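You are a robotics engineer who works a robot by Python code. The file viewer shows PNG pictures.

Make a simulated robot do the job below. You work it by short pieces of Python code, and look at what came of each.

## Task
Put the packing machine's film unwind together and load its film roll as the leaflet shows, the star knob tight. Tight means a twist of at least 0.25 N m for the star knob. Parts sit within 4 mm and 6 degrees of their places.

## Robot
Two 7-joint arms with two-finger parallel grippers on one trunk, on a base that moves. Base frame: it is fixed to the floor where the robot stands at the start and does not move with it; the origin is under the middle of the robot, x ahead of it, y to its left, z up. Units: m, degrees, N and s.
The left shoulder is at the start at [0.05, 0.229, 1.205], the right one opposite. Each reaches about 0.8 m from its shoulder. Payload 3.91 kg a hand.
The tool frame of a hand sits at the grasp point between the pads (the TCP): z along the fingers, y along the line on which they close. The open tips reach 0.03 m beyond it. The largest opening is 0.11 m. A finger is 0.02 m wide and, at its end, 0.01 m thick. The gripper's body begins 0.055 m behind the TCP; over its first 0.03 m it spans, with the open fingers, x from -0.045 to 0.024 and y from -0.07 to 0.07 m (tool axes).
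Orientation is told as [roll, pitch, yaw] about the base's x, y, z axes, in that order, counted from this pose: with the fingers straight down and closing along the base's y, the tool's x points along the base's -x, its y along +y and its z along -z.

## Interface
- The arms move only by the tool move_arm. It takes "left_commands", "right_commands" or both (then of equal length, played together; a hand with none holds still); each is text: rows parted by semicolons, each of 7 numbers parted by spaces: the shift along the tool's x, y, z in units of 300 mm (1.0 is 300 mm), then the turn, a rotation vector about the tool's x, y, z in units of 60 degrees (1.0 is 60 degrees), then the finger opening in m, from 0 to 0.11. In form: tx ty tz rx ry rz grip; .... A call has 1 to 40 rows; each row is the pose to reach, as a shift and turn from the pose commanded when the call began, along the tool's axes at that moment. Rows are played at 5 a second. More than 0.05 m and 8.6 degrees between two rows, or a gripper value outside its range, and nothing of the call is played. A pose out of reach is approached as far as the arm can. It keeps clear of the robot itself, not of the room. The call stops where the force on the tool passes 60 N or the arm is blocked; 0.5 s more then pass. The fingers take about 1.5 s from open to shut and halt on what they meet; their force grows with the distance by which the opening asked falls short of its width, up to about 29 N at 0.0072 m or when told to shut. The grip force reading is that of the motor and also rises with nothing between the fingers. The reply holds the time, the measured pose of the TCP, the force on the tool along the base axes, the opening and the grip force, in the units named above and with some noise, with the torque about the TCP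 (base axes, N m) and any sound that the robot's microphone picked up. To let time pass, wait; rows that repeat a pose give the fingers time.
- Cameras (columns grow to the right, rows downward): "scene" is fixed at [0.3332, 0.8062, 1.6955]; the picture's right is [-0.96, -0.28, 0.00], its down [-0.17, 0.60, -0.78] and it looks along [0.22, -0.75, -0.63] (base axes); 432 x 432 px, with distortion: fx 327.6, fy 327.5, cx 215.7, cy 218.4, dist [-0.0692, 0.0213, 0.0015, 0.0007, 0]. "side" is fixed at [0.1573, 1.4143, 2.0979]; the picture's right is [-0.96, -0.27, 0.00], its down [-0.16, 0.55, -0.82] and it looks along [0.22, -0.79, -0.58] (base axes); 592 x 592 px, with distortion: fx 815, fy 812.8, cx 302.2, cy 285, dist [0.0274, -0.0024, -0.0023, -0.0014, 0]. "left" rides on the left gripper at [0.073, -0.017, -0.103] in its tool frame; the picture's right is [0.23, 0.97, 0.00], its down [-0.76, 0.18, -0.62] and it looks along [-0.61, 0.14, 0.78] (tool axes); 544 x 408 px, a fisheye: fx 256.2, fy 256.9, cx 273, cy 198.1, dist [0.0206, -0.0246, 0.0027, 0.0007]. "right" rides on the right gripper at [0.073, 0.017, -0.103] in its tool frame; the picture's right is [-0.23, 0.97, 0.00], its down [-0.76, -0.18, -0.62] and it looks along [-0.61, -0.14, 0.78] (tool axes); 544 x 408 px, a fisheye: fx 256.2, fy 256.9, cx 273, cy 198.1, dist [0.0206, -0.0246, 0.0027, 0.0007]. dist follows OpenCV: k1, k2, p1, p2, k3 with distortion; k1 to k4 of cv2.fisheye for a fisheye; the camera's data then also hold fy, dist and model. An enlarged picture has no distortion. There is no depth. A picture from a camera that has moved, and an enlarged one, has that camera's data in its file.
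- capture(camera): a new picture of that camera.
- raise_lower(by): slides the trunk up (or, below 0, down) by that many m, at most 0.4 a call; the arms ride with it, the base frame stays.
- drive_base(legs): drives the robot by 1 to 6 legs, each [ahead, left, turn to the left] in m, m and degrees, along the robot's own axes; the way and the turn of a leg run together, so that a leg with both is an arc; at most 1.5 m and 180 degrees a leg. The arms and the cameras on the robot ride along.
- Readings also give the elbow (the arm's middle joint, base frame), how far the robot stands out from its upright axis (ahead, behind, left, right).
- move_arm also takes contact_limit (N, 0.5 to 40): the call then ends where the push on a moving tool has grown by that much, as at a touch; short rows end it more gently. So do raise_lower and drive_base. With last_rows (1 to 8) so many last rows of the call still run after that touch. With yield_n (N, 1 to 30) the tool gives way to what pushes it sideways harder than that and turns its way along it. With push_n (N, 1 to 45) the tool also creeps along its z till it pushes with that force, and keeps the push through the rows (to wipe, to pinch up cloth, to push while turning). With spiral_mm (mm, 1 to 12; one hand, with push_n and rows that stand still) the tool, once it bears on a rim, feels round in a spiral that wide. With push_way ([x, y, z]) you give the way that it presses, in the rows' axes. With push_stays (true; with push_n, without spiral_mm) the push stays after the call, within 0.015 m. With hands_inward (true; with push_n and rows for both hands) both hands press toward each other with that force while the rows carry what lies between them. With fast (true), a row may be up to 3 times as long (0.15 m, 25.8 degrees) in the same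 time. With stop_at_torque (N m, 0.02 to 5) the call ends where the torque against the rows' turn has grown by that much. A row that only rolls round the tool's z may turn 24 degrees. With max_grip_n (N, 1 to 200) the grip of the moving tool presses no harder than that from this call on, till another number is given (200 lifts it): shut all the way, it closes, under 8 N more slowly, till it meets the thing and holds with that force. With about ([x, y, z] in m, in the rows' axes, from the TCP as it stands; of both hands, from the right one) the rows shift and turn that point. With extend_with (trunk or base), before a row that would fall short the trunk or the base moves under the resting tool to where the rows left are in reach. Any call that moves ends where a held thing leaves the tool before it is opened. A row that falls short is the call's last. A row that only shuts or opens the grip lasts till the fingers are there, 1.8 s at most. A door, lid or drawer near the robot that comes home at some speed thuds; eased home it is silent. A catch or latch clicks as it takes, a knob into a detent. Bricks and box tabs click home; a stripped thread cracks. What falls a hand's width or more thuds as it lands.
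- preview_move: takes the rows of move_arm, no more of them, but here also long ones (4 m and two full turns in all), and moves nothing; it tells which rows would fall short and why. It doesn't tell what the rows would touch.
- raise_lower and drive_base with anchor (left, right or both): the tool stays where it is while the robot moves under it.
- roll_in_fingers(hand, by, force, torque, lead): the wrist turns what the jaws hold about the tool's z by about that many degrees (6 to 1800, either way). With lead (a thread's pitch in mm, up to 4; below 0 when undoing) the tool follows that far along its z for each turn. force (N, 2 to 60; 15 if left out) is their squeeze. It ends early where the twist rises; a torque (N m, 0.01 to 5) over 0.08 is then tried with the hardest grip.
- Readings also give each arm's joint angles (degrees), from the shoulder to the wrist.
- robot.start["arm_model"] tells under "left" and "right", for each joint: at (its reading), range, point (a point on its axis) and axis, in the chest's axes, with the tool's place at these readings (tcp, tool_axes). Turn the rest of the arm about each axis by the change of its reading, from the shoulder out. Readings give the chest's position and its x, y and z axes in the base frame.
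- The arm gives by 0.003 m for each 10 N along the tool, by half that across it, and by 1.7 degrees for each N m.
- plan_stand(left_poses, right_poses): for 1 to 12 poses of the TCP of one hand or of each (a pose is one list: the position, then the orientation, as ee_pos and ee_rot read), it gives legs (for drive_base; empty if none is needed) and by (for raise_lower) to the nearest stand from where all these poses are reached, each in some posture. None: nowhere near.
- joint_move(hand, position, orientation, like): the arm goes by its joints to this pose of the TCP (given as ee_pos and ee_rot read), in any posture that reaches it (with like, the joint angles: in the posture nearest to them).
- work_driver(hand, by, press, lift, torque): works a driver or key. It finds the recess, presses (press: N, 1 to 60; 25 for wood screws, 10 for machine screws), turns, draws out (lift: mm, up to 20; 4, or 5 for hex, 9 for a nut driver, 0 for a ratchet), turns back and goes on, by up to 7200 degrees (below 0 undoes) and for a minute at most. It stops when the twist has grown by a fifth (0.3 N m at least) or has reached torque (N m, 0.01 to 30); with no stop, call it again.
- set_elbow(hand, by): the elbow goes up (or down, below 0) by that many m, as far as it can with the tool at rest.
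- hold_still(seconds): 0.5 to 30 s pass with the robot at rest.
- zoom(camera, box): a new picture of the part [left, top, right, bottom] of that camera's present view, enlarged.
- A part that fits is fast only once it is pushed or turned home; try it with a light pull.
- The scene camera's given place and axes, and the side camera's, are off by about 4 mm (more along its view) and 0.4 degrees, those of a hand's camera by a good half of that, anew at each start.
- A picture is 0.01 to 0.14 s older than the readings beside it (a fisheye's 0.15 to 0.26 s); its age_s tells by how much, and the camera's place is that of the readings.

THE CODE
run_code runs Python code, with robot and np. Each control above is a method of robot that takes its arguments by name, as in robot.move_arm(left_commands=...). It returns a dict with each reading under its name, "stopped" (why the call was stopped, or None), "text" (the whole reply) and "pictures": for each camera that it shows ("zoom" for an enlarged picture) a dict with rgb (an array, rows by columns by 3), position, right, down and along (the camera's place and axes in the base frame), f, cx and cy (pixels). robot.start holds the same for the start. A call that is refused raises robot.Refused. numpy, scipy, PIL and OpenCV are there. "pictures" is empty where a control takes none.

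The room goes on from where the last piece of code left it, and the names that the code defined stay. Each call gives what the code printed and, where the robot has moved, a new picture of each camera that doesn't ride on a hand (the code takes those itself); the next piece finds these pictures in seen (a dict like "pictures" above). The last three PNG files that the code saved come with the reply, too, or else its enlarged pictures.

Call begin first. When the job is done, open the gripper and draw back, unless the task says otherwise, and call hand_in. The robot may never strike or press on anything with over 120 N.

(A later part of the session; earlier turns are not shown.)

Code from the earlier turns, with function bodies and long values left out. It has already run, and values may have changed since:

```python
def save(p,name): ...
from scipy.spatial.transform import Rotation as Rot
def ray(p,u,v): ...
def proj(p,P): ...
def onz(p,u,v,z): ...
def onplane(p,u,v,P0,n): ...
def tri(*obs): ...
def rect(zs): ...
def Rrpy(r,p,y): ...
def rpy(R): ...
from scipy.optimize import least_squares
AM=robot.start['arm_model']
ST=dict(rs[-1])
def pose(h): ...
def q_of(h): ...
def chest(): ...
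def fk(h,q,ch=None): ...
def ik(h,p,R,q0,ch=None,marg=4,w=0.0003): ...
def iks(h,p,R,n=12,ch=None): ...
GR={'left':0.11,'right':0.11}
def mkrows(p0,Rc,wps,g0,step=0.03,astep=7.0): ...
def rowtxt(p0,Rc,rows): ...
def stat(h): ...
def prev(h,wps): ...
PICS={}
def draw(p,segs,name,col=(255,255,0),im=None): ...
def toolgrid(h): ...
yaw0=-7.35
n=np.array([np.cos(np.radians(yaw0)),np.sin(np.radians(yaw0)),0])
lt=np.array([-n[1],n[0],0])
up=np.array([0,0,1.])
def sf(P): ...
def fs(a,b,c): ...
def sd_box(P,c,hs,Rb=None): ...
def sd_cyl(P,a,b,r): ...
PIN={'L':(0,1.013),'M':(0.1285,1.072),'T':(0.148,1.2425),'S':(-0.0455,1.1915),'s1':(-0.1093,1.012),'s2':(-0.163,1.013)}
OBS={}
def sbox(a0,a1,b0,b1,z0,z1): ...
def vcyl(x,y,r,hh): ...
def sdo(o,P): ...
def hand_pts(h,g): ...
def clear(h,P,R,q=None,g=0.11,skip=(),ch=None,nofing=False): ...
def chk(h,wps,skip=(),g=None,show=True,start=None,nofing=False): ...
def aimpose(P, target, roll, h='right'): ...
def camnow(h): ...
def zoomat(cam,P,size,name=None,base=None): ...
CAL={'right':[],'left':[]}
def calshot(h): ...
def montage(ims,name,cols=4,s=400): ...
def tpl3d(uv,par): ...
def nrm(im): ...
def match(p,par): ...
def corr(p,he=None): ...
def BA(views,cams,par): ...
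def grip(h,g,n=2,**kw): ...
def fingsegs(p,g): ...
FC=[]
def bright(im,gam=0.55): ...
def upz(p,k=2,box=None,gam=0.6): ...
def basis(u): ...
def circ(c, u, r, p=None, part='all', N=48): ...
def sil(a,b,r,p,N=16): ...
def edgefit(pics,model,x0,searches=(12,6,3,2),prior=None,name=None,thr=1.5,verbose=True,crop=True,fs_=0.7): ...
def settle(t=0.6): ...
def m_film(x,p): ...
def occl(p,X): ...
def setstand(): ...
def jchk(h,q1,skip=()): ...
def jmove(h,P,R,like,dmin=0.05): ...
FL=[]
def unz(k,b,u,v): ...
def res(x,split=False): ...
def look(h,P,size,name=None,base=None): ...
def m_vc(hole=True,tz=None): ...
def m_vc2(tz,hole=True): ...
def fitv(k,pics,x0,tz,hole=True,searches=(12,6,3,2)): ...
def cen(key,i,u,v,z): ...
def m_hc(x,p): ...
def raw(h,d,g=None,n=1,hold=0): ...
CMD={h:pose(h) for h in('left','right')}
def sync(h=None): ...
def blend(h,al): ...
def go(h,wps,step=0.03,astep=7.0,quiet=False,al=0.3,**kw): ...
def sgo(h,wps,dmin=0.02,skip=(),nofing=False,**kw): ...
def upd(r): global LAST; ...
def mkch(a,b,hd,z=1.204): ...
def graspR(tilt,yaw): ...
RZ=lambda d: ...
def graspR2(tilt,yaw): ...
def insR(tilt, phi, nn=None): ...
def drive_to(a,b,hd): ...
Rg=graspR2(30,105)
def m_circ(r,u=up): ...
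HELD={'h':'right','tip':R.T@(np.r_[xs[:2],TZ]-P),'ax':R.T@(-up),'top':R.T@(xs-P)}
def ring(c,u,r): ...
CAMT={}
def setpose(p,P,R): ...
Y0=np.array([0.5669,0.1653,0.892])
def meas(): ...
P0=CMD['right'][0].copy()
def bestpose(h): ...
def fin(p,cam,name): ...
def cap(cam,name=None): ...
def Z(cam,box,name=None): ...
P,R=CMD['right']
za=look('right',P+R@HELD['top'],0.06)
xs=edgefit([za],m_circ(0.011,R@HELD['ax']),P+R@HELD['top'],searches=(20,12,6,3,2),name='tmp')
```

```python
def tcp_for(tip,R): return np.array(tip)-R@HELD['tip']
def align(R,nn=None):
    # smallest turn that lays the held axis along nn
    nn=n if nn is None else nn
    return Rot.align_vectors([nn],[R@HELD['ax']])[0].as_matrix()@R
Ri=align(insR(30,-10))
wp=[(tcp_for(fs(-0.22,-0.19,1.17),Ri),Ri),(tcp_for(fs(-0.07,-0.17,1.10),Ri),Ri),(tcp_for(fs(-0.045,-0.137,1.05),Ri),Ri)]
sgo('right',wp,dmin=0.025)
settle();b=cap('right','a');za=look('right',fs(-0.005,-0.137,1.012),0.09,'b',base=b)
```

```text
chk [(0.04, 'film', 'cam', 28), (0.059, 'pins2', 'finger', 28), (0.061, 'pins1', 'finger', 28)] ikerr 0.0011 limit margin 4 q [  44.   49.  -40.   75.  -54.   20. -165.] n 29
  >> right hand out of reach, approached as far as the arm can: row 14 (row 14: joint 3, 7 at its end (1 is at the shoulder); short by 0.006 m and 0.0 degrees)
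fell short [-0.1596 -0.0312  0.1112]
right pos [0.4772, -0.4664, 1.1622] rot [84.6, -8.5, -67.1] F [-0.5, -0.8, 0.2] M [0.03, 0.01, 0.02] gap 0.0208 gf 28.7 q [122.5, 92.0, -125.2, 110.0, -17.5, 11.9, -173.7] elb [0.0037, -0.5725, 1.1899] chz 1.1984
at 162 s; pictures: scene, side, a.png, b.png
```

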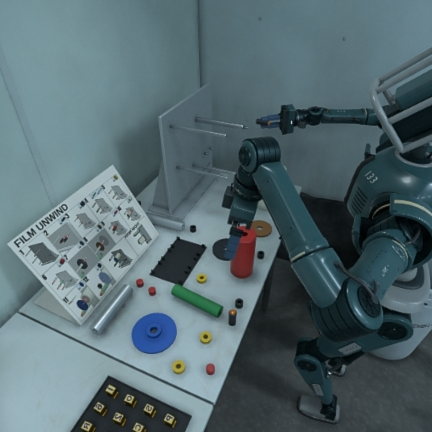

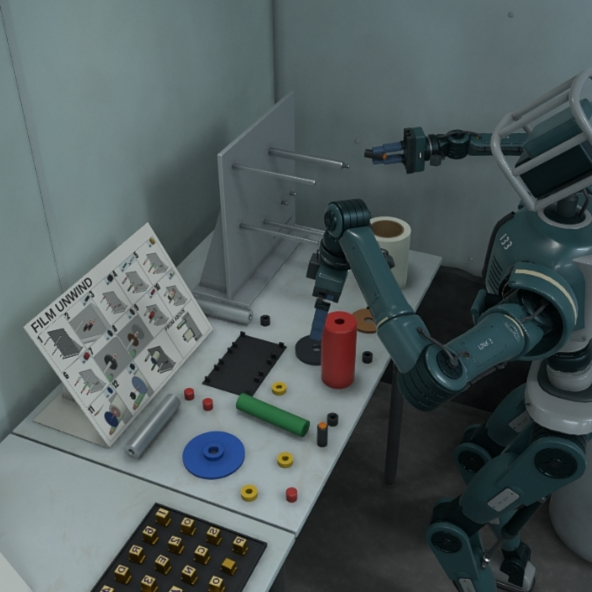

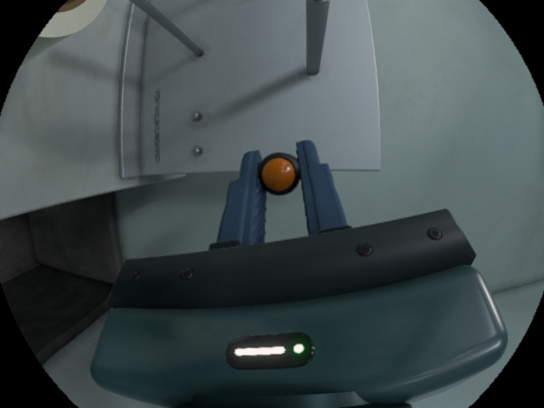

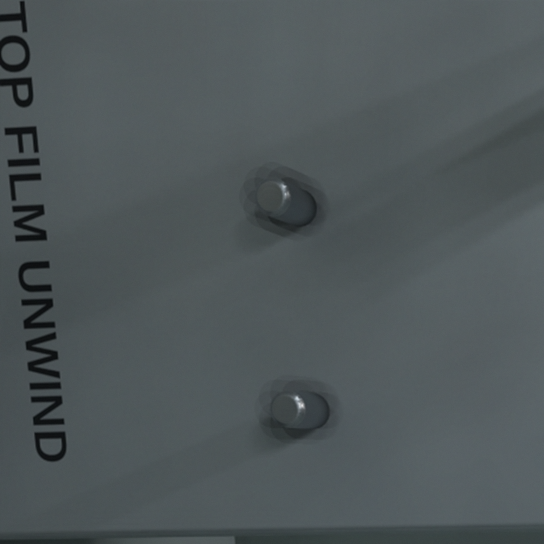

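```python
def jmove(h,P,R,like,dmin=0.05,skip=()):
    q,e,ea,_=ik(h,np.array(P),R,np.array(like,float),w=0.003);print('ik',q.round(0),round(e,4))
    if e>0.002 or jchk(h,q,skip)<dmin: raise RuntimeError('NOT MOVED')
    r=upd(robot.joint_move(hand=h,position=[float(v) for v in P],orientation=[float(v) for v in rpy(R)],like=[float(v) for v in q]));stat(h)
    CMD[h]=(np.array(P,float),R) if not r['stopped'] and np.linalg.norm(pose(h)[0]-P)<0.005 else pose(h)
jmove('right',tcp_for(fs(-0.16,-0.2,1.15),Ri),Ri,[95,78,-112,95,-120,-20,-70])
wp=[(tcp_for(fs(-0.07,-0.17,1.10),Ri),Ri),(tcp_for(fs(-0.045,-0.137,1.05),Ri),Ri)]
sgo('right',wp,dmin=0.025)
settle();b=cap('right','a');za=look('right',fs(-0.005,-0.137,1.012),0.09,'b',base=b)
```

```text
ik [ 127.   83. -136.  100. -159.  -16.  -29.] 0.0001
jchk (0.121, 'pinS', 'finger', np.float64(0.0)) tcp range [ 0.48 -0.51  1.15] [ 0.52 -0.46  1.17]
Traceback (most recent call last):
  File "code49", line 7, in <module>
    jmove('right',tcp_for(fs(-0.16,-0.2,1.15),Ri),Ri,[95,78,-112,95,-120,-20,-70])
    ~~~~~^^^^^^^^^^^^^^^^^^^^^^^^^^^^^^^^^^^^^^^^^^^^^^^^^^^^^^^^^^^^^^^^^^^^^^^^^
  File "code49", line 5, in jmove
    r=upd(robot.joint_move(hand=h,position=[float(v) for v in P],orientation=[float(v) for v in rpy(R)],like=[float(v) for v in q]));stat(h)
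          ~~~~~~~~~~~~~~~~^^^^^^^^^^^^^^^^^^^^^^^^^^^^^^^^^^^^^^^^^^^^^^^^^^^^^^^^^^^^^^^^^^^^^^^^^^^^^^^^^^^^^^^^^^^^^^^^^^^^^^^^^
Refused: it found no way there; nothing moved
at 162 s; pictures: scene, side
```

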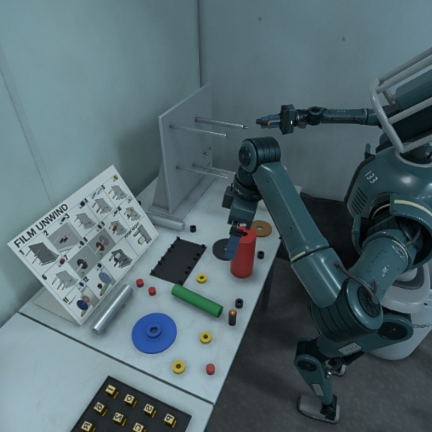

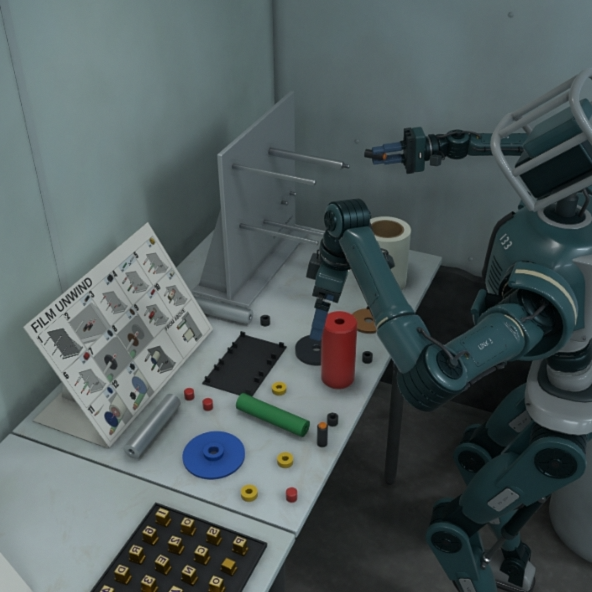

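```python
def ik3(h,p,R,q3,q0,ch=None):
    rg=np.array(AM[h]['range']);idx=[0,1,3,4,5,6];lo=rg[idx,0]+1;hi=rg[idx,1]-1
    def full(x): q=np.zeros(7);q[idx]=x;q[2]=q3;return q
    def f(x):
        P,RR,_=fk(h,full(x),ch);return np.r_[(P-p)*10,Rot.from_matrix(RR@R.T).as_rotvec()*2]
    s=least_squares(f,np.clip(np.array(q0,float)[idx],lo+.1,hi-.1),bounds=(lo,hi),x_scale=30,max_nfev=80)
    return full(s.x),np.linalg.norm(s.fun)
def postures(h,P,R,q3s=(-110,-90,-70),ch=None,skip=(),g=0.03):
    out=[]
    for q3 in q3s:
        seen_=[]
        for q5,q6,q7 in[(-90,50,-90),(-90,-50,-90),(90,50,90),(90,-50,90),(-90,50,90),(-90,-50,90),(90,50,-90),(90,-50,-90)]:
            q,e=ik3(h,P,R,q3,[80,50,q3,90,q5,q6,q7],ch)
            if e<0.01 and not any(np.abs(q-s).max()<3 for s in seen_):
                seen_.append(q);out.append(q);print('  ',q.round(0),'elb',sf(fk(h,q,ch)[2][3]).round(2),clear(h,P,R,q,g,skip,ch)[:2])
    return out
for tip in(fs(-0.12,-0.19,1.13),fs(-0.045,-0.137,1.05),fs(0,-0.109,1.012)):
    print(sf(tip));postures('right',tcp_for(tip,Ri),Ri,skip=('plate','pins1'))
```

```text
[-0.12 -0.19  1.13]
   [  99.   76. -110.   92. -156.  -16.  -33.] elb [-0.62 -0.35  1.21] [(0.107, 'film', 'cam'), (0.123, 'pinS', 'finger')]
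   [  99.   76. -110.   92.   25.   16.  146.] elb [-0.62 -0.35  1.21] [(0.107, 'film', 'cam'), (0.123, 'pinS', 'finger')]
   [ 82.  77. -90.  92.   6.  15. 162.] elb [-0.62 -0.35  1.19] [(0.107, 'film', 'cam'), (0.123, 'pinS', 'finger')]
[-0.045 -0.137  1.05 ]
   [  87.   57. -110.   75. -122.  -21.  -65.] elb [-0.53 -0.3   1.18] [(0.04, 'film', 'cam'), (0.053, 'pins2', 'finger')]
   [  87.   57. -110.   75.   58.   21.  115.] elb [-0.53 -0.3   1.18] [(0.04, 'film', 'cam'), (0.053, 'pins2', 'finger')]
   [  74.   58.  -90.   75. -146.  -16.  -50.] elb [-0.54 -0.31  1.15] [(0.04, 'film', 'cam'), (0.053, 'pins2', 'finger')]
   [ 74.  58. -90.  75.  34.  16. 130.] elb [-0.54 -0.31  1.15] [(0.04, 'film', 'cam'), (0.053, 'pins2', 'finger')]
   [ 61.  57. -70.  75.  -1.  14. 157.] elb [-0.55 -0.3   1.12] [(0.04, 'film', 'cam'), (0.053, 'pins2', 'finger')]
[-0.    -0.109  1.012]
   [  81.   44. -110.   59. -121.  -26.  -63.] elb [-0.48 -0.26  1.16] [(0.043, 'pins2', 'finger'), (0.057, 'film', 'cam')]
   [  81.   44. -110.   59.   59.   26.  117.] elb [-0.48 -0.26  1.16] [(0.043, 'pins2', 'finger'), (0.057, 'film', 'cam')]
   [  71.   45.  -90.   59. -146.  -20.  -50.] elb [-0.49 -0.26  1.12] [(0.043, 'pins2', 'finger'), (0.057, 'film', 'cam')]
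   [ 71.  45. -90.  59.  34.  20. 130.] elb [-0.49 -0.26  1.12] [(0.043, 'pins2', 'finger'), (0.057, 'film', 'cam')]
   [ 61.  44. -70.  59.   0.  18. 151.] elb [-0.5  -0.26  1.09] [(0.043, 'pins2', 'finger'), (0.057, 'film', 'cam')]
at 162 s; pictures: none, as the robot has not moved
```

```python
Ri=align(insR(30,0))
done=False
for tip,q3 in[(fs(-0.14,-0.21,1.10),-105),(fs(-0.12,-0.19,1.11),-100),(fs(-0.16,-0.22,1.13),-100)]:
    q,e=ik3('right',tcp_for(tip,Ri),Ri,q3,[90,70,q3,90,-130,-25,-50]);print(q.round(0),e)
    try:
        jmove('right',tcp_for(tip,Ri),Ri,q);done=True;break
    except (robot.Refused,RuntimeError) as ex: print(ex)
if done:
    wp=[(tcp_for(fs(-0.07,-0.17,1.08),Ri),Ri),(tcp_for(fs(-0.045,-0.137,1.045),Ri),Ri)]
    sgo('right',wp,dmin=0.025)
    settle();b=cap('right','a');za=look('right',fs(-0.005,-0.137,1.012),0.09,'b',base=b)
```

```text
[  88.   79. -105.   91. -138.  -25.  -45.] 2.9448452835549186e-10
ik [  88.   79. -105.   91. -138.  -25.  -45.] 0.0
jchk (0.102, 'film', 'cam', np.float64(1.0)) tcp range [ 0.48 -0.54  1.1 ] [ 0.53 -0.46  1.16]
it found no way there; nothing moved
[  85.   75. -100.   90. -138.  -21.  -45.] 1.9257464249232103e-14
ik [  85.   75. -100.   90. -138.  -21.  -45.] 0.0
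jchk (0.094, 'film', 'cam', np.float64(1.0)) tcp range [ 0.48 -0.53  1.11] [ 0.56 -0.46  1.16]
it found no way there; nothing moved
[  88.   84. -100.   95. -150.  -23.  -33.] 3.3707375947569024e-11
ik [  88.   84. -100.   95. -150.  -23.  -33.] 0.0
jchk (0.121, 'pinS', 'finger', np.float64(0.0)) tcp range [ 0.48 -0.54  1.13] [ 0.52 -0.46  1.16]
it found no way there; nothing moved
at 162 s; pictures: scene, side
```

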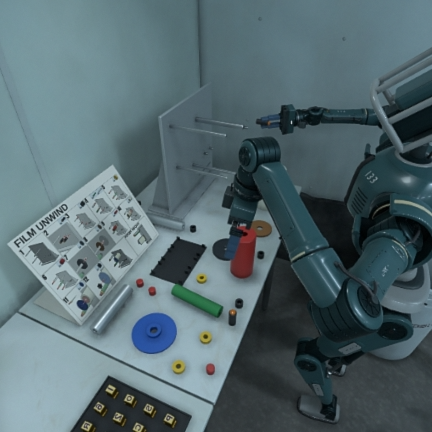

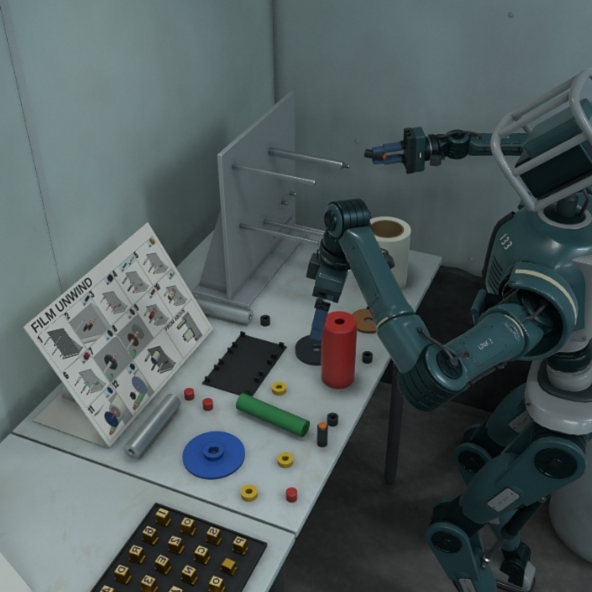

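```python
P,R=CMD['right'];R1=R@RZ(50)
sgo('right',(P+0.03*n,R1),dmin=0.04)
done=False
for tip,q3 in[(fs(-0.14,-0.21,1.11),-105),(fs(-0.12,-0.19,1.12),-100),(fs(-0.16,-0.22,1.13),-100)]:
    q,e=ik3('right',tcp_for(tip,Ri),Ri,q3,[90,70,q3,90,-130,-25,-50]);print(q.round(0),e)
    try:
        jmove('right',tcp_for(tip,Ri),Ri,q);done=True;break
    except (robot.Refused,RuntimeError) as ex: print(ex)
```

```text
chk [(0.106, 'film', 'body', 5), (0.12, 'pinS', 'finger', 8), (0.164, 'wall', 'fore', 0)] ikerr 0.0003 limit margin 4 q [ 130.   84. -136.  104.    9.   12. -147.] n 9
right pos [0.5081, -0.4691, 1.1629] rot [83.1, 41.1, -72.0] F [0.0, -0.5, -0.6] M [0.02, -0.01, 0.01] gap 0.0208 gf 29.2 q [119.2, 85.2, -124.5, 103.8, 3.5, 12.2, -142.3] elb [0.0372, -0.5753, 1.2091] chz 1.1984
[  89.   79. -105.   92. -141.  -24.  -43.] 3.767038029507738e-10
ik [  89.   79. -105.   92. -141.  -24.  -43.] 0.0
jchk (0.107, 'film', 'body', np.float64(0.05)) tcp range [ 0.51 -0.54  1.11] [ 0.54 -0.47  1.16]
it found no way there; nothing moved
[  87.   76. -100.   91. -141.  -20.  -42.] 6.88166873197252e-12
ik [  87.   76. -100.   91. -141.  -20.  -42.] 0.0
jchk (0.102, 'film', 'cam', np.float64(1.0)) tcp range [ 0.51 -0.53  1.12] [ 0.56 -0.47  1.16]
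it found no way there; nothing moved
[  88.   84. -100.   95. -150.  -23.  -33.] 3.3707375947569024e-11
ik [  88.   84. -100.   95. -150.  -23.  -33.] 0.0
jchk (0.108, 'film', 'body', np.float64(0.05)) tcp range [ 0.51 -0.54  1.13] [ 0.53 -0.47  1.16]
it found no way there; nothing moved
at 164 s; pictures: scene, side
```

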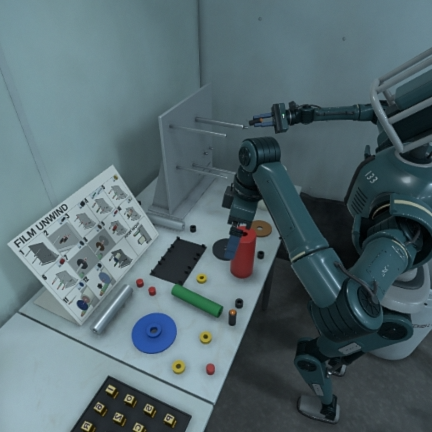

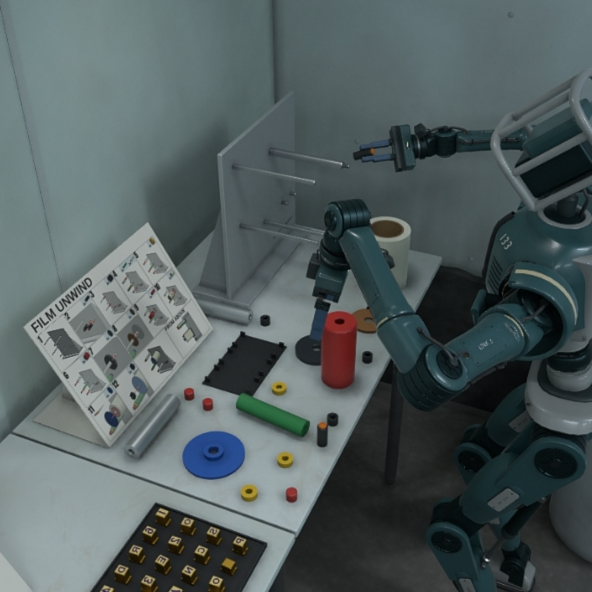

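```python
P,R=CMD['right']
wp=[(P,R@RZ(90)),(P,R@RZ(180)),(P,R@RZ(270)),(tcp_for(fs(-0.12,-0.19,1.11),Ri),Ri)]
sgo('right',wp,dmin=0.04,astep=8.4)
wp=[(tcp_for(fs(-0.07,-0.17,1.08),Ri),Ri),(tcp_for(fs(-0.045,-0.137,1.045),Ri),Ri)]
sgo('right',wp,dmin=0.025,step=0.015)
settle();b=cap('right','a');za=look('right',fs(-0.005,-0.137,1.012),0.09,'b',base=b)
```

```text
chk [(0.092, 'film', 'cam', 50), (0.119, 'pinS', 'finger', 0), (0.138, 'plate', 'finger', 54)] ikerr 0.0000 limit margin 4 q [ 109.   72. -130.   90.   60.   27.  123.] n 55
right pos [0.5561, -0.4776, 1.1086] rot [90.3, 0.1, -67.0] F [0.2, -0.1, -0.9] M [-0.01, 0.01, 0.0] gap 0.0208 gf 28.8 q [101.4, 73.8, -120.0, 90.3, 53.0, 24.6, 127.7] elb [0.095, -0.5702, 1.2072] chz 1.1926
chk [(0.041, 'film', 'cam', 6), (0.057, 'pins2', 'finger', 6), (0.059, 'pins1', 'finger', 6)] ikerr 0.0000 limit margin 28 q [  86.   55. -113.   73.   66.   29.  117.] n 7
right pos [0.6384, -0.4344, 1.0436] rot [90.2, -0.1, -67.0] F [-0.2, -0.6, -0.9] M [0.0, 0.01, -0.03] gap 0.0208 gf 29.0 q [86.4, 55.0, -113.6, 72.9, 67.1, 29.5, 115.9] elb [0.1936, -0.5322, 1.1705] chz 1.1921
at 176 s; pictures: scene, side, a.png, b.png
```

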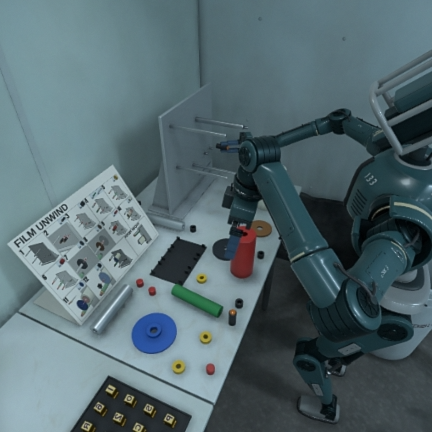

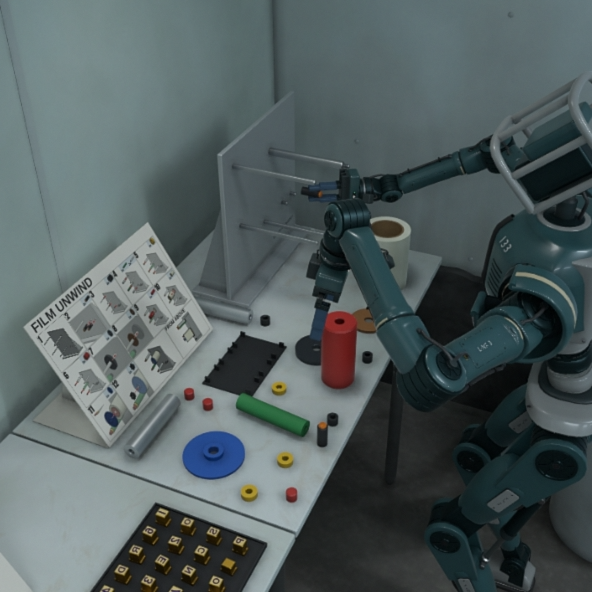

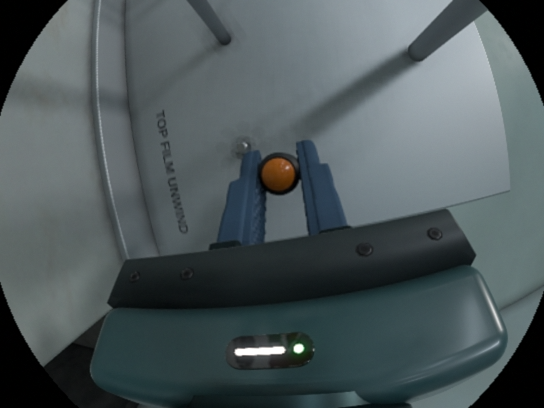

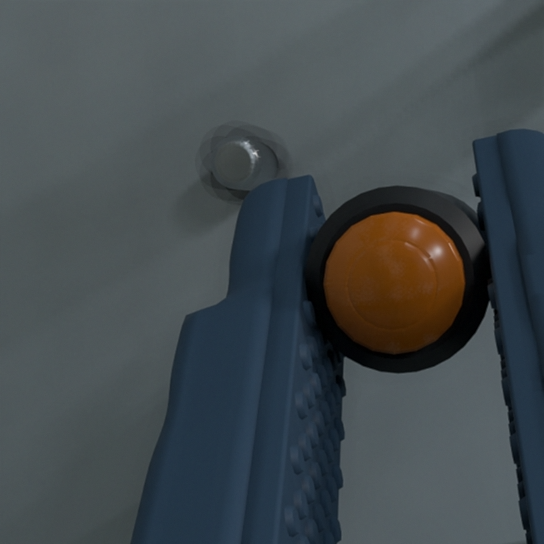

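```python
def m_held_sensor(x,p):
    # x: top centre (tool), tilt about tool y
    P,R=p['tcp'],p['R'];ax=R@(Rot.from_rotvec([0,x[3],0]).apply(HELD['ax']));c=P+R@x[:3]
    return [circ(c,ax,0.011,N=72)]
P,R=CMD['right'];zh=look('right',P+R@HELD['top'],0.04)
xh=edgefit([zh],m_held_sensor,[0.0062,-0.0012,0.005,0],searches=(20,12,6,3,2),prior=[.002,.002,.002,.002],name='tmp');print(xh,HELD['top'])
SVs=[]
for db,dz in[(-0.035,0.0),(-0.04,-0.03),(-0.04,0.05)]:
    sgo('right',(tcp_for(fs(-0.04,PIN['s1'][0]+db,1.012+dz),Ri),Ri),dmin=0.015,step=0.015,quiet=True);settle()
    SVs.append(look('right',fs(-0.007,*PIN['s1']),0.03))
def stretch(im):
    im=im.astype(float);lo,hi=np.percentile(im,[0.5,99.7]);return np.clip((im-lo)/(hi-lo)*255,0,255).astype(np.uint8)
save(np.hstack([stretch(z['rgb']) for z in SVs]),'m.png')
```

```text
fit n,medres [(65, 0.2)]
[ 0.0071 -0.0001  0.0038 -0.0001] [0.0068 0.0004 0.0051]
chk [(0.042, 'film', 'cam', 0), (0.046, 'pins2', 'finger', 1), (0.053, 'pins1', 'finger', 0)] ikerr 0.0000 limit margin 33 q [  83.   52. -114.   67.   67.   34.  117.] n 2
chk [(0.032, 'table', 'body', 1), (0.046, 'pins2', 'finger', 0), (0.047, 'film', 'cam', 0)] ikerr 0.0000 limit margin 33 q [  78.   50. -114.   62.   66.   38.  118.] n 2
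chk [(0.045, 'pins2', 'finger', 0), (0.05, 'film', 'cam', 0), (0.052, 'table', 'body', 0)] ikerr 0.0000 limit margin 32 q [  89.   56. -115.   72.   63.   29.  122.] n 4
at 181 s; pictures: scene, side, tmp.png, m.png
```

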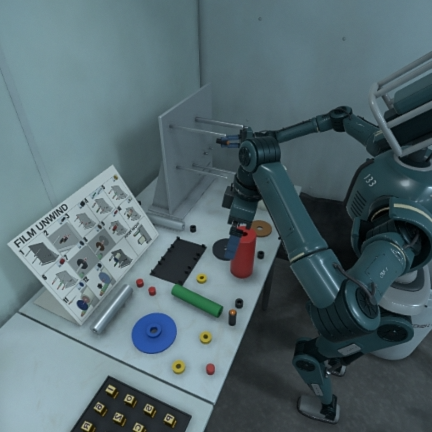

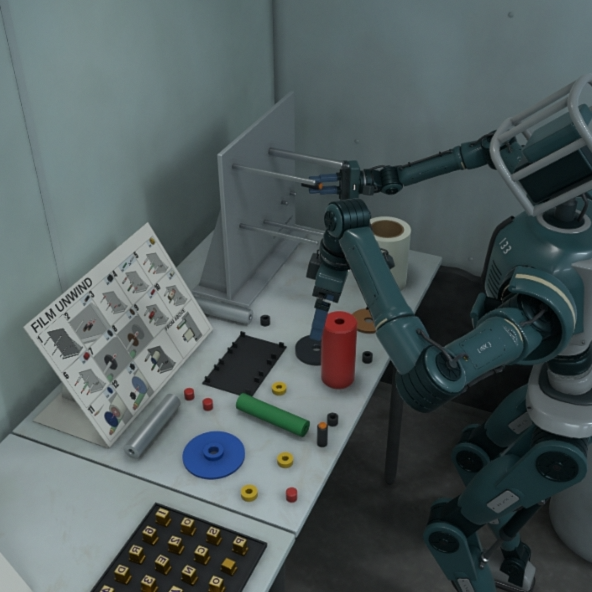

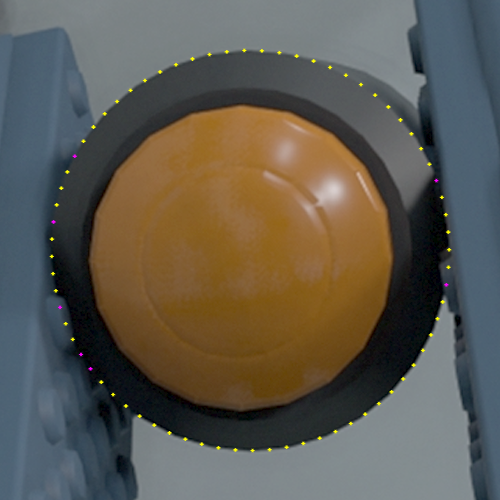

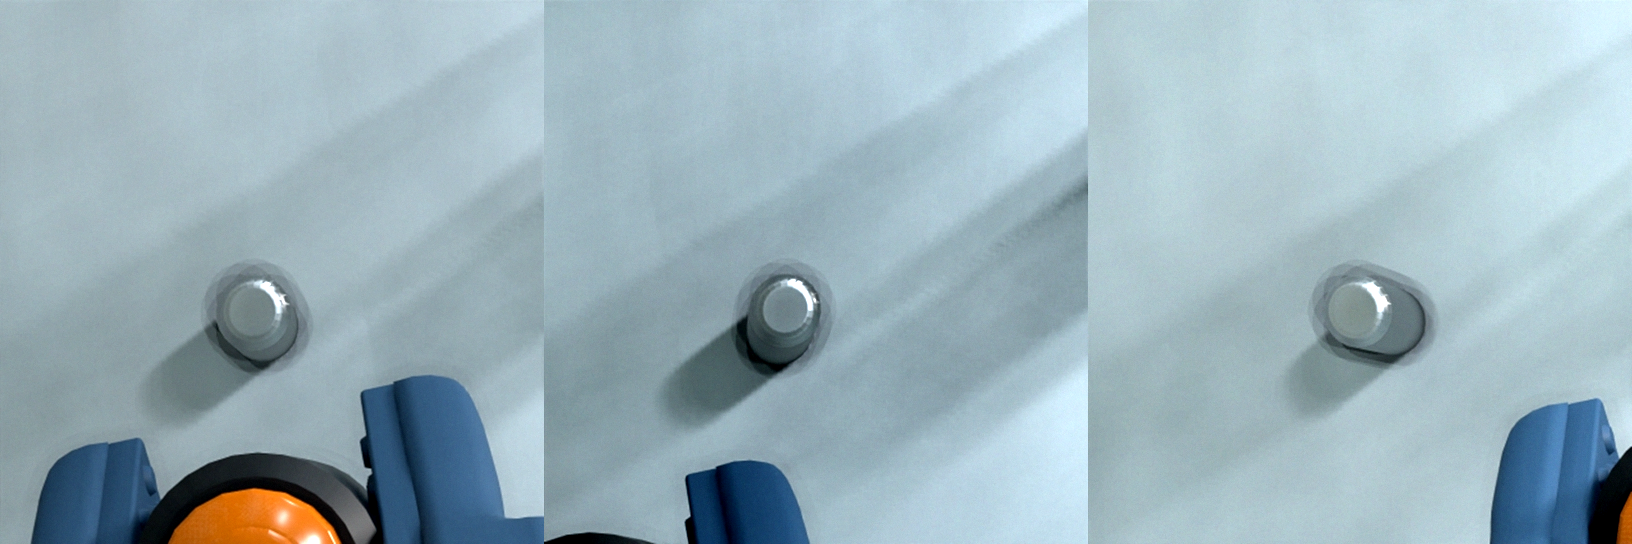

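```python
T,e=tri((SVs[0],252,308),(SVs[1],242,309),(SVs[2],266,312));print(sf(T),e)
Rt,e=tri((SVs[0],266,328),(SVs[1],236,332),(SVs[2],305,323));print(sf(Rt),e)
def st_(p): q=dict(p);q['rgb']=stretch(p['rgb']);return q
def m_stud(x,p):
    c=np.array(x[:3]);return [circ(c,n,x[3],N=32),circ(c+n*x[5],n,x[4],p,'near',32)]
xst=edgefit([st_(z) for z in SVs],m_stud,[*T,0.0036,0.005,0.018],searches=(4,3,2),prior=[.001,.001,.001,.0003,.0003,.002],name='tmp');print(sf(xst[:3]),xst[3:])
zs=look('side',T,0.1);u=upz(zs,2,(150,150,450,450),0.6);draw(u,[ring(T,n,0.0036),ring(T+n*0.018,n,0.005)],'s')
```

```text
[-0.0136 -0.112   1.0098] [0.0002, 0.0004, 0.0002]
[ 0.0043 -0.1124  1.0098] [0.0007, 0.0005, 0.0001]
fit n,medres [(43, 0.96), (40, 0.71), (46, 0.36)]
[-0.0142 -0.1122  1.0098] [0.0036 0.0052 0.0176]
at 181 s; pictures: tmp.png, s.png
```

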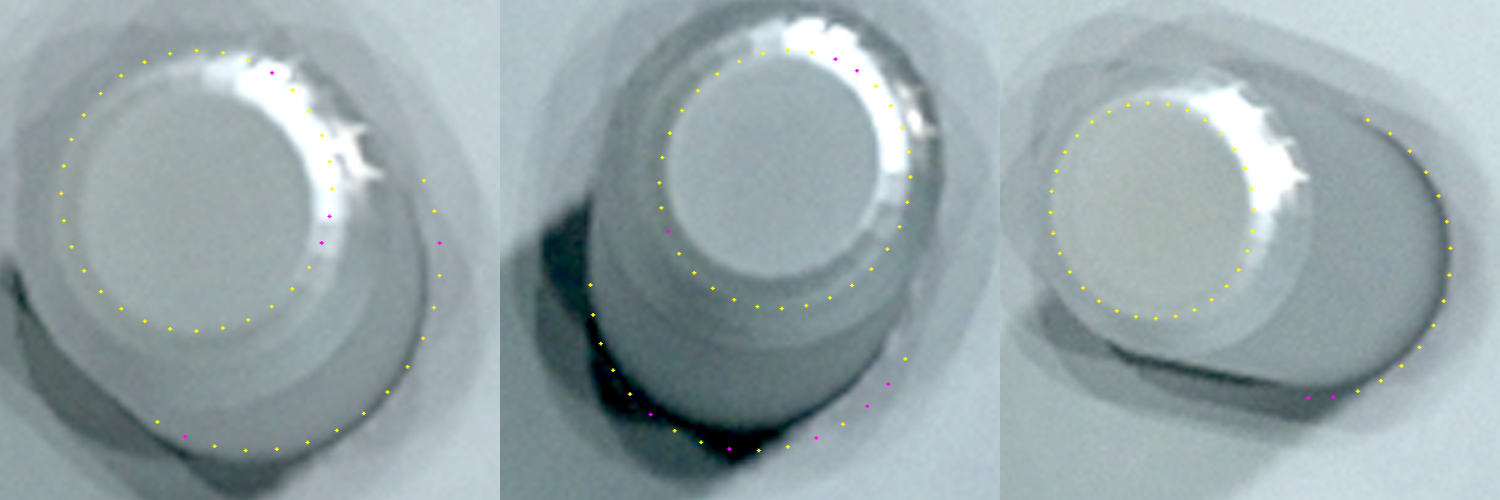

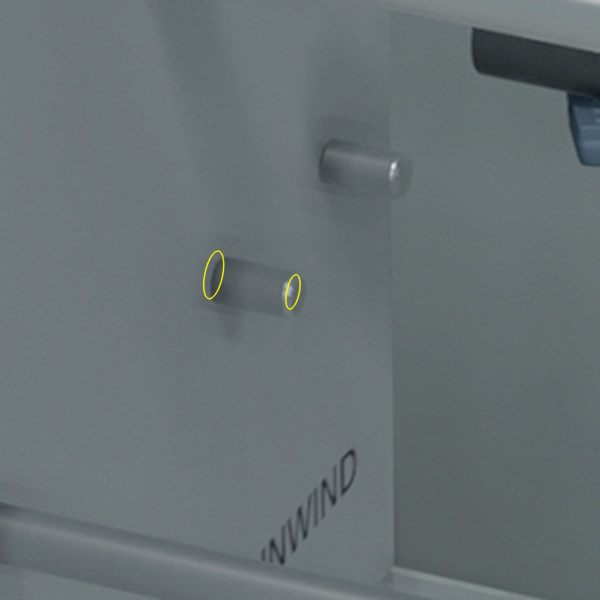

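```python
HELD['tip']=xh[:3]+HELD['ax']*0.0468;HELD['top']=xh[:3].copy()
S1=(-0.1121,1.0098)
def force(h,t=0.6):
    settle(t);Fv=np.array(ST[h+'_mean force']);return np.array([Fv@n,Fv@lt,Fv[2]])
def tipnow(h=None):
    h=h or HELD['h'];P,R=pose(h);Pc,Rc=CMD[h];return sf(P+R@HELD['tip']),sf(Pc+Rc@HELD['tip'])
def rep(h=None):
    h=h or HELD['h'];f=force(h);m,c=tipnow(h);M=np.array(ST[h+'_moment']);print('tip meas',m,'cmd',c,'F(n,l,z)',(f-F0).round(1),'M',np.array([M@n,M@lt,M[2]]).round(2),'gap',ST[h+'_finger_gap'])
sgo('right',[(tcp_for(fs(-0.035,*S1),Ri),Ri),(tcp_for(fs(-0.022,*S1),Ri),Ri)],dmin=0.015,step=0.01,al=0)
F0=force('right',1.0);print(F0)
go('right',(tcp_for(fs(0.008,*S1),Ri),Ri),step=0.002,contact_limit=6,al=0,quiet=True);rep()
zs=look('side',T,0.1,'s');zh=look('right',fs(-0.03,*S1),0.05,'b')
```

```text
chk [(0.025, 'pins1', 'finger', 4), (0.03, 'film', 'cam', 3), (0.039, 'plate', 'finger', 4)] ikerr 0.0000 limit margin 31 q [  82.   47. -113.   64.   70.   31.  115.] n 5
right pos [0.6649, -0.4124, 1.0104] rot [89.9, 0.1, -67.2] F [-0.5, -0.1, -0.3] M [0.0, -0.01, 0.0] gap 0.0208 gf 29.4 q [81.4, 47.5, -111.6, 64.8, 69.3, 30.7, 114.3] elb [0.223, -0.5087, 1.1479] chz 1.1878
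[ 0.1721  0.0726 -0.16  ]
STOPPED: stopped in row 15 (right hand): the force on the tool changed by as much as was asked; the commanded pose now lies on the row's line, as far along as the tool g
  >> heard: snap
tip meas [ 0.0039 -0.1108  1.0086] cmd [ 0.0039 -0.1121  1.0098] F(n,l,z) [-0.8  0.6  2.4] M [ 0.05 -0.06  0.05] gap 0.0208
at 188 s; pictures: scene, side, s.png, b.png
```

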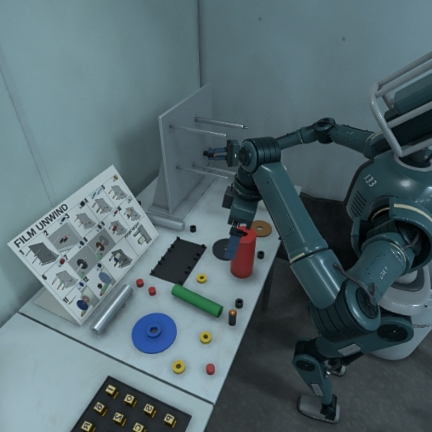

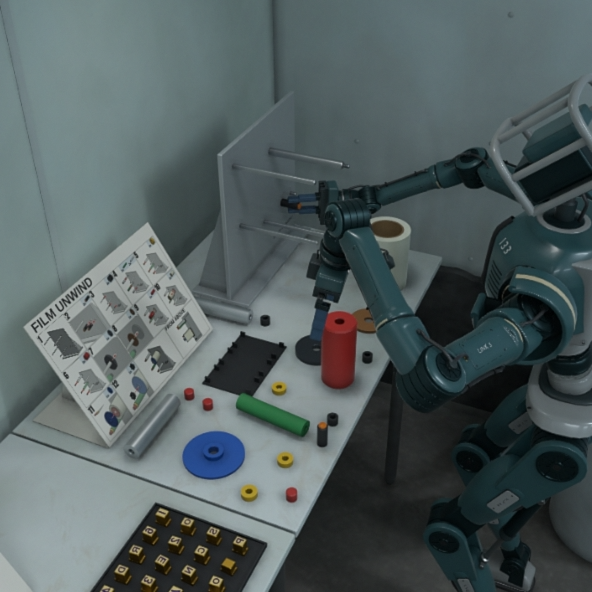

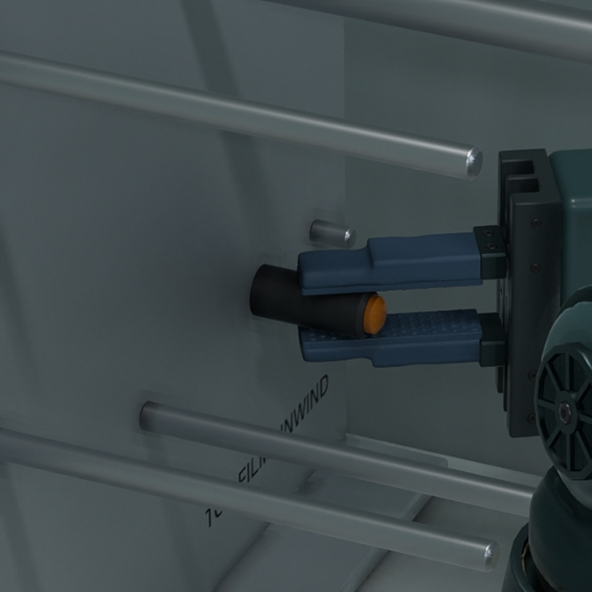

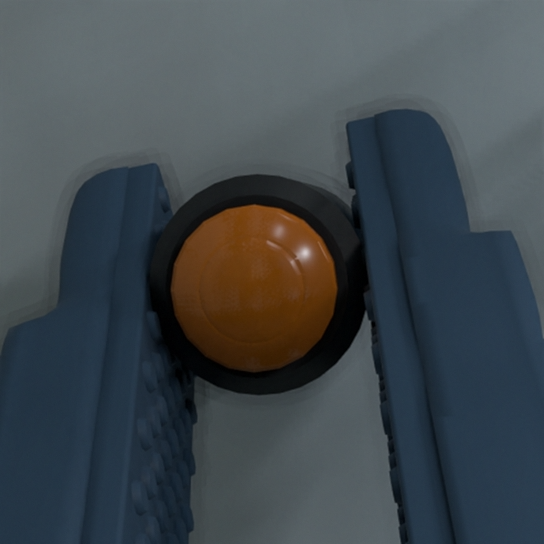

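```python
def shift(h,d,**kw):
    P,R=CMD[h];return go(h,(P+np.array(d),R),quiet=True,al=0,**kw)
shift('right',0.003*n,step=0.001,contact_limit=10);rep()
a_now=tipnow()[1][0]
shift('right',(0.0039-a_now-0.001)*n,step=0.001);rep()
shift('right',0.001*n,step=0.001)
grip('right',0.042,3);rep()
P,R=CMD['right']
sgo('right',[(P-0.03*R[:,2]-0.01*n,R),(tcp_for(fs(-0.06,PIN['s2'][0]-0.04,1.04),Ri),Ri)],dmin=0.012,step=0.015,skip=('pins1','plate'))
OBS['sens1']=('cyl',fs(-0.05,*S1),fs(0.004,*S1),0.011)
settle();zs=look('side',T,0.1,'s');cap('right','a')
```

```text
tip meas [ 0.0039 -0.1107  1.0086] cmd [ 0.0069 -0.1121  1.0098] F(n,l,z) [-9.6  1.6  3. ] M [ 0.01 -0.09  0.07] gap 0.0208
tip meas [ 0.0039 -0.1108  1.0086] cmd [ 0.0029 -0.1121  1.0098] F(n,l,z) [ 0.8 -0.1  0.7] M [ 0.02 -0.03  0.04] gap 0.0208
tip meas [ 0.004  -0.1113  1.0096] cmd [ 0.0039 -0.1121  1.0098] F(n,l,z) [-0.3 -0.3  0.2] M [-0.    0.03  0.  ] gap 0.0417
chk [(0.041, 'film', 'cam', 1), (0.044, 'pins2', 'finger', 0), (0.06, 'table', 'body', 0)] ikerr 0.0000 limit margin 28 q [  89.   59. -119.   67.   57.   37.  129.] n 7
right pos [0.6142, -0.498, 1.0398] rot [90.0, 0.0, -67.3] F [0.8, 0.0, 0.3] M [0.05, -0.03, -0.01] gap 0.0417 gf 0.1 q [87.6, 59.3, -116.8, 67.3, 55.5, 36.0, 129.2] elb [0.1717, -0.542, 1.169] chz 1.1883
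at 197 s; pictures: scene, side, s.png, a.png
```

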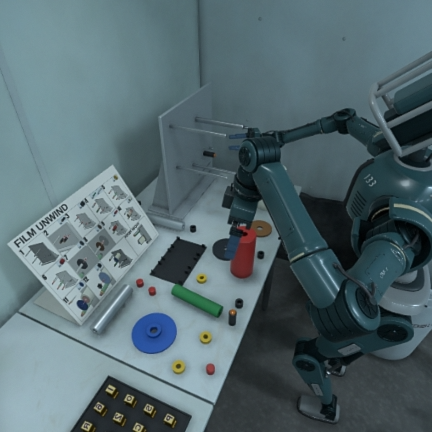

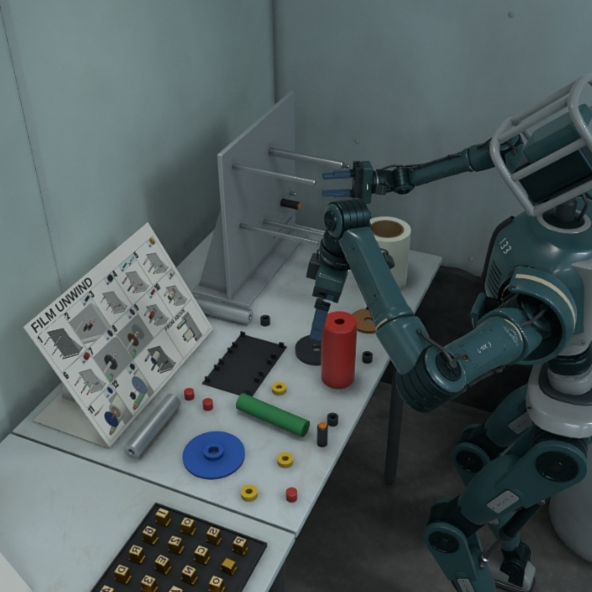

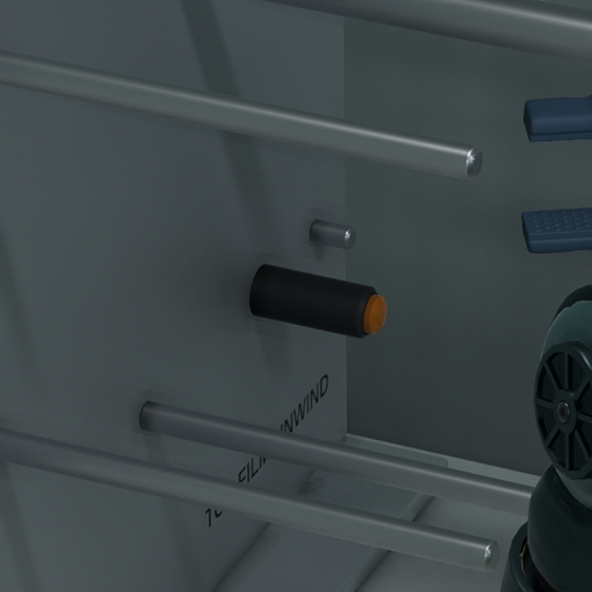

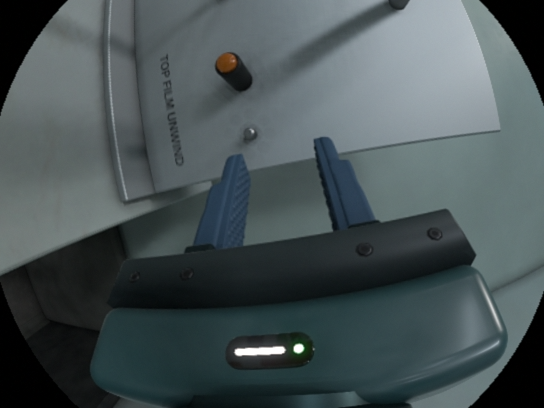

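```python
def swing_twist(Ra,Rb):
    sw=Rot.align_vectors([Rb[:,2]],[Ra[:,2]])[0];M=(sw.as_matrix()@Ra).T@Rb
    return sw.as_rotvec(),np.degrees(np.arctan2(M[1,0],M[0,0]))
def st_path(Pa,Ra,Pb,Rb,k=0,mode='with'):
    sv,tw=swing_twist(Ra,Rb);tw+=360*k;Pa=np.array(Pa);Pb=np.array(Pb)
    f=lambda s,t:(Pa+(Pb-Pa)*s,Rot.from_rotvec(sv*s).as_matrix()@Ra@RZ(tw*t))
    nt=max(1,int(np.ceil(abs(tw)/40)));ns=max(1,int(np.ceil(np.degrees(np.linalg.norm(sv))/40)))
    if mode=='with': N=max(nt,ns);return [f(i/N,i/N) for i in range(1,N+1)]
    if mode=='first': return [f(0,i/nt) for i in range(1,nt+1)]+[f(i/ns,1) for i in range(1,ns+1)]
    if mode=='last': return [f(i/ns,0) for i in range(1,ns+1)]+[f(1,i/nt) for i in range(1,nt+1)]
def pv(h,wps):
    p0,Rc=CMD[h];rows=mkrows(p0,Rc,wps,GR[h],0.05,12)
    if len(rows)>40: rows=mkrows(p0,Rc,wps,GR[h],0.2,45)
    # rotation vectors are taken from the start pose, so keep them continuous
    txt=[];prev_=np.zeros(3)
    for P,R,g in rows:
        rv=Rot.from_matrix(Rc.T@R).as_rotvec();txt.append(' '.join('%.6f'%x for x in np.r_[Rc.T@(P-p0)/0.3,np.degrees(rv)/60,g]))
    return robot.preview_move(**{h+'_commands':'; '.join(txt)})['text']
def reorient(h,Pb,Rb,then=(),dmin=0.03,skip=(),run=True,q7=None,opts=None,**kw):
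    Pa,Ra=CMD[h];c=[]
    for k,mode in opts or [(0,'with'),(-1,'with'),(1,'with'),(0,'first'),(0,'last'),(-1,'first'),(1,'first'),(-1,'last'),(1,'last')]:
        wp=st_path(Pa,Ra,Pb,Rb,k,mode)+list(then);t=pv(h,wp)
        if 'every row is in reach' not in t: print(k,mode,t[:150]);continue
        d,e,q=chk(h,wp,skip=skip)
        print(k,mode,'ok',d,e,q.round(0))
        if d>=dmin and (q7 is None or abs(q[6]-q7)<120):
            return go(h,wp,astep=8.4,**kw) if run else wp
    raise RuntimeError('no way found')
sgo('right',[(fs(-0.2,-0.24,1.14),Ri)],dmin=0.04)
RgB=graspR2(30,0)
reorient('right',fs(-0.30,-0.12,1.22),RgB)
```

```text
chk [(0.083, 'pins2', 'finger', 0), (0.084, 'sens1', 'finger', 0), (0.087, 'film', 'cam', 0)] ikerr 0.0000 limit margin 21 q [ 113.   83. -124.   93.   29.   24.  151.] n 8
right pos [0.5194, -0.5162, 1.1402] rot [90.0, 0.0, -67.4] F [-0.1, -0.3, -0.6] M [-0.02, 0.04, 0.03] gap 0.0417 gf 0.1 q [112.3, 82.6, -124.3, 92.5, 30.6, 24.6, 149.4] elb [0.0495, -0.5753, 1.2016] chz 1.1919
0 with right hand would fall short: row 2, 3, 4, 5, 6, 7, 8, 9, 10, 11, 12 (row 2: joint 3, 7 at its end (1 is at the shoulder); short by 0.013 m and 9.0 deg
-1 with right hand would fall short: row 20, 21, 22, 23, 24, 25, 26, 27, 28 (row 20: joint 3, 7 at its end (1 is at the shoulder); short by 0.006 m and 223.0 
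1 with right hand would fall short: row 1, 2, 3, 4, 5, 12 (row 1: joint 3, 7 at its end (1 is at the shoulder); short by 0.007 m and 16.0 degrees; another po
0 first right hand would fall short: row 3, 4, 5, 6, 7, 8, 9, 10, 11, 12, 13, 14, 15 (row 3: joint 3, 7 at its end (1 is at the shoulder); short by 0.001 m an
0 last right hand would fall short: row 1, 2, 3, 4, 5, 6, 7, 8, 9, 10, 11, 12, 13, 14, 15 (row 1: joint 3, 7 at its end (1 is at the shoulder); short by 0.01
-1 first right hand would fall short: row 20, 21, 22, 23, 24, 25, 26, 27, 28, 29, 30, 31, 32, 33, 34 (row 20: joint 3, 7 at its end (1 is at the shoulder); sho
1 first right hand would fall short: row 1, 2, 3, 4, 5, 11, 12, 13, 14 (row 1: joint 3, 7 at its end (1 is at the shoulder); short by 0.001 m and 7.0 degrees;
-1 last right hand would fall short: row 1, 2, 3, 4, 5, 6, 7, 8, 9, 10, 11, 12, 13, 14, 15, 16, 17, 18, 19, 20, 21, 26 (row 1: joint 3, 7 at its end (1 is at 
1 last right hand would fall short: row 1, 2, 3, 4, 5, 6, 7, 13, 14 (row 1: joint 3, 7 at its end (1 is at the shoulder); short by 0.069 m and 24.0 degrees; 
Traceback (most recent call last):
  File "code58", line 32, in <module>
    reorient('right',fs(-0.30,-0.12,1.22),RgB)
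    ~~~~~~~~^^^^^^^^^^^^^^^^^^^^^^^^^^^^^^^^^^
  File "code58", line 29, in reorient
    raise RuntimeError('no way found')
RuntimeError: no way found
at 198 s; pictures: scene, side
```

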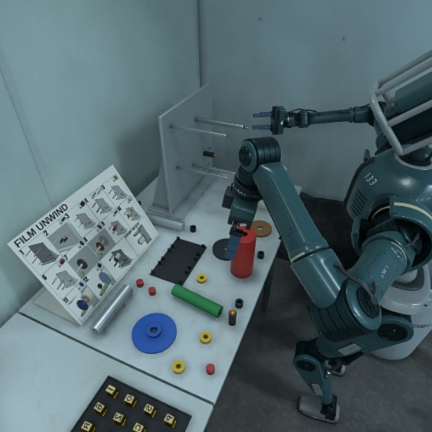

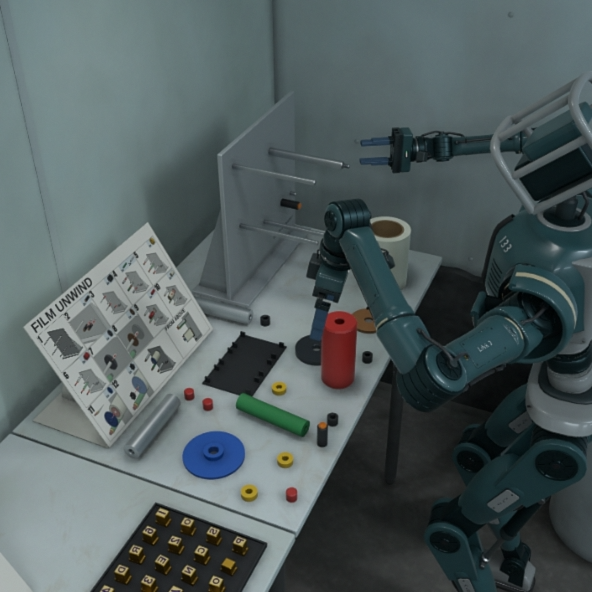

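```python
for h in AM: AM[h]['range'][2]=[-128.,147.]
def chk(h,wps,skip=(),g=None,show=True,start=None,nofing=False):
    global MM
    if isinstance(wps,tuple): wps=[wps]
    p0,Rc,q=(*CMD[h],q_of(h)) if start is None else start
    rows=mkrows(p0,Rc,wps,GR[h] if g is None else g,0.02,8);worst={};emax=0;mm=np.ones(7)*999
    rg=np.array(AM[h]['range'])
    for i,(P,R,gg) in enumerate(rows):
        q,e,ea,pts=ik(h,P,R,q,w=0.003);emax=max(emax,e+ea*0.002);mm=np.minimum(mm,np.minimum(q-rg[:,0],rg[:,1]-q))
        for d,k,t in clear(h,P,R,q,gg,skip,nofing=nofing)[:3]:
            if k not in worst or d<worst[k][0]: worst[k]=(d,k,t,i)
    w=sorted(worst.values())[:3];MM=mm
    if show: print('chk',w,'ikerr %.4f'%emax,'margin %.0f j%d'%(mm.min(),mm.argmin()+1),'q',q.round(0),'n',len(rows))
    return w[0][0],emax,q
def reorient(h,Pb,Rb,then=(),dmin=0.03,skip=(),run=True,q7=None,opts=None,**kw):
    Pa,Ra=CMD[h];c=[]
    for k,mode in opts or [(0,'with'),(-1,'with'),(1,'with'),(0,'first'),(0,'last'),(-1,'first'),(1,'first'),(-1,'last'),(1,'last')]:
        wp=st_path(Pa,Ra,Pb,Rb,k,mode)+list(then)
        d,e,q=chk(h,wp,skip=skip,show=False)
        ok=d>=dmin and e<0.001 and MM[4:].min()>6 and (q7 is None or abs(q[6]-q7)<120)
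        print(k,mode,'ok' if ok else 'no',d,round(e,4),MM.round(0),q.round(0))
        if ok: return go(h,wp,astep=8.4,**kw) if run else wp
    raise RuntimeError('no way found')
reorient('right',fs(-0.30,-0.12,1.22),RgB,opts=[(-1,'first'),(-1,'with')])
```

```text
-1 first ok 0.076 0.0001 [47. 59.  5. 30. 73. 27. 29.] [123.  66. -92. 111. -86.  88.  38.]
right pos [0.4334, -0.3836, 1.2195] rot [0.2, 30.0, -180.0] F [0.1, 0.3, 0.2] M [-0.02, -0.02, 0.03] gap 0.0417 gf 0.1 q [113.8, 66.1, -82.0, 111.6, -88.9, 90.6, 38.7] elb [0.1262, -0.5573, 1.2569] chz 1.1973
at 208 s; pictures: scene, side
```

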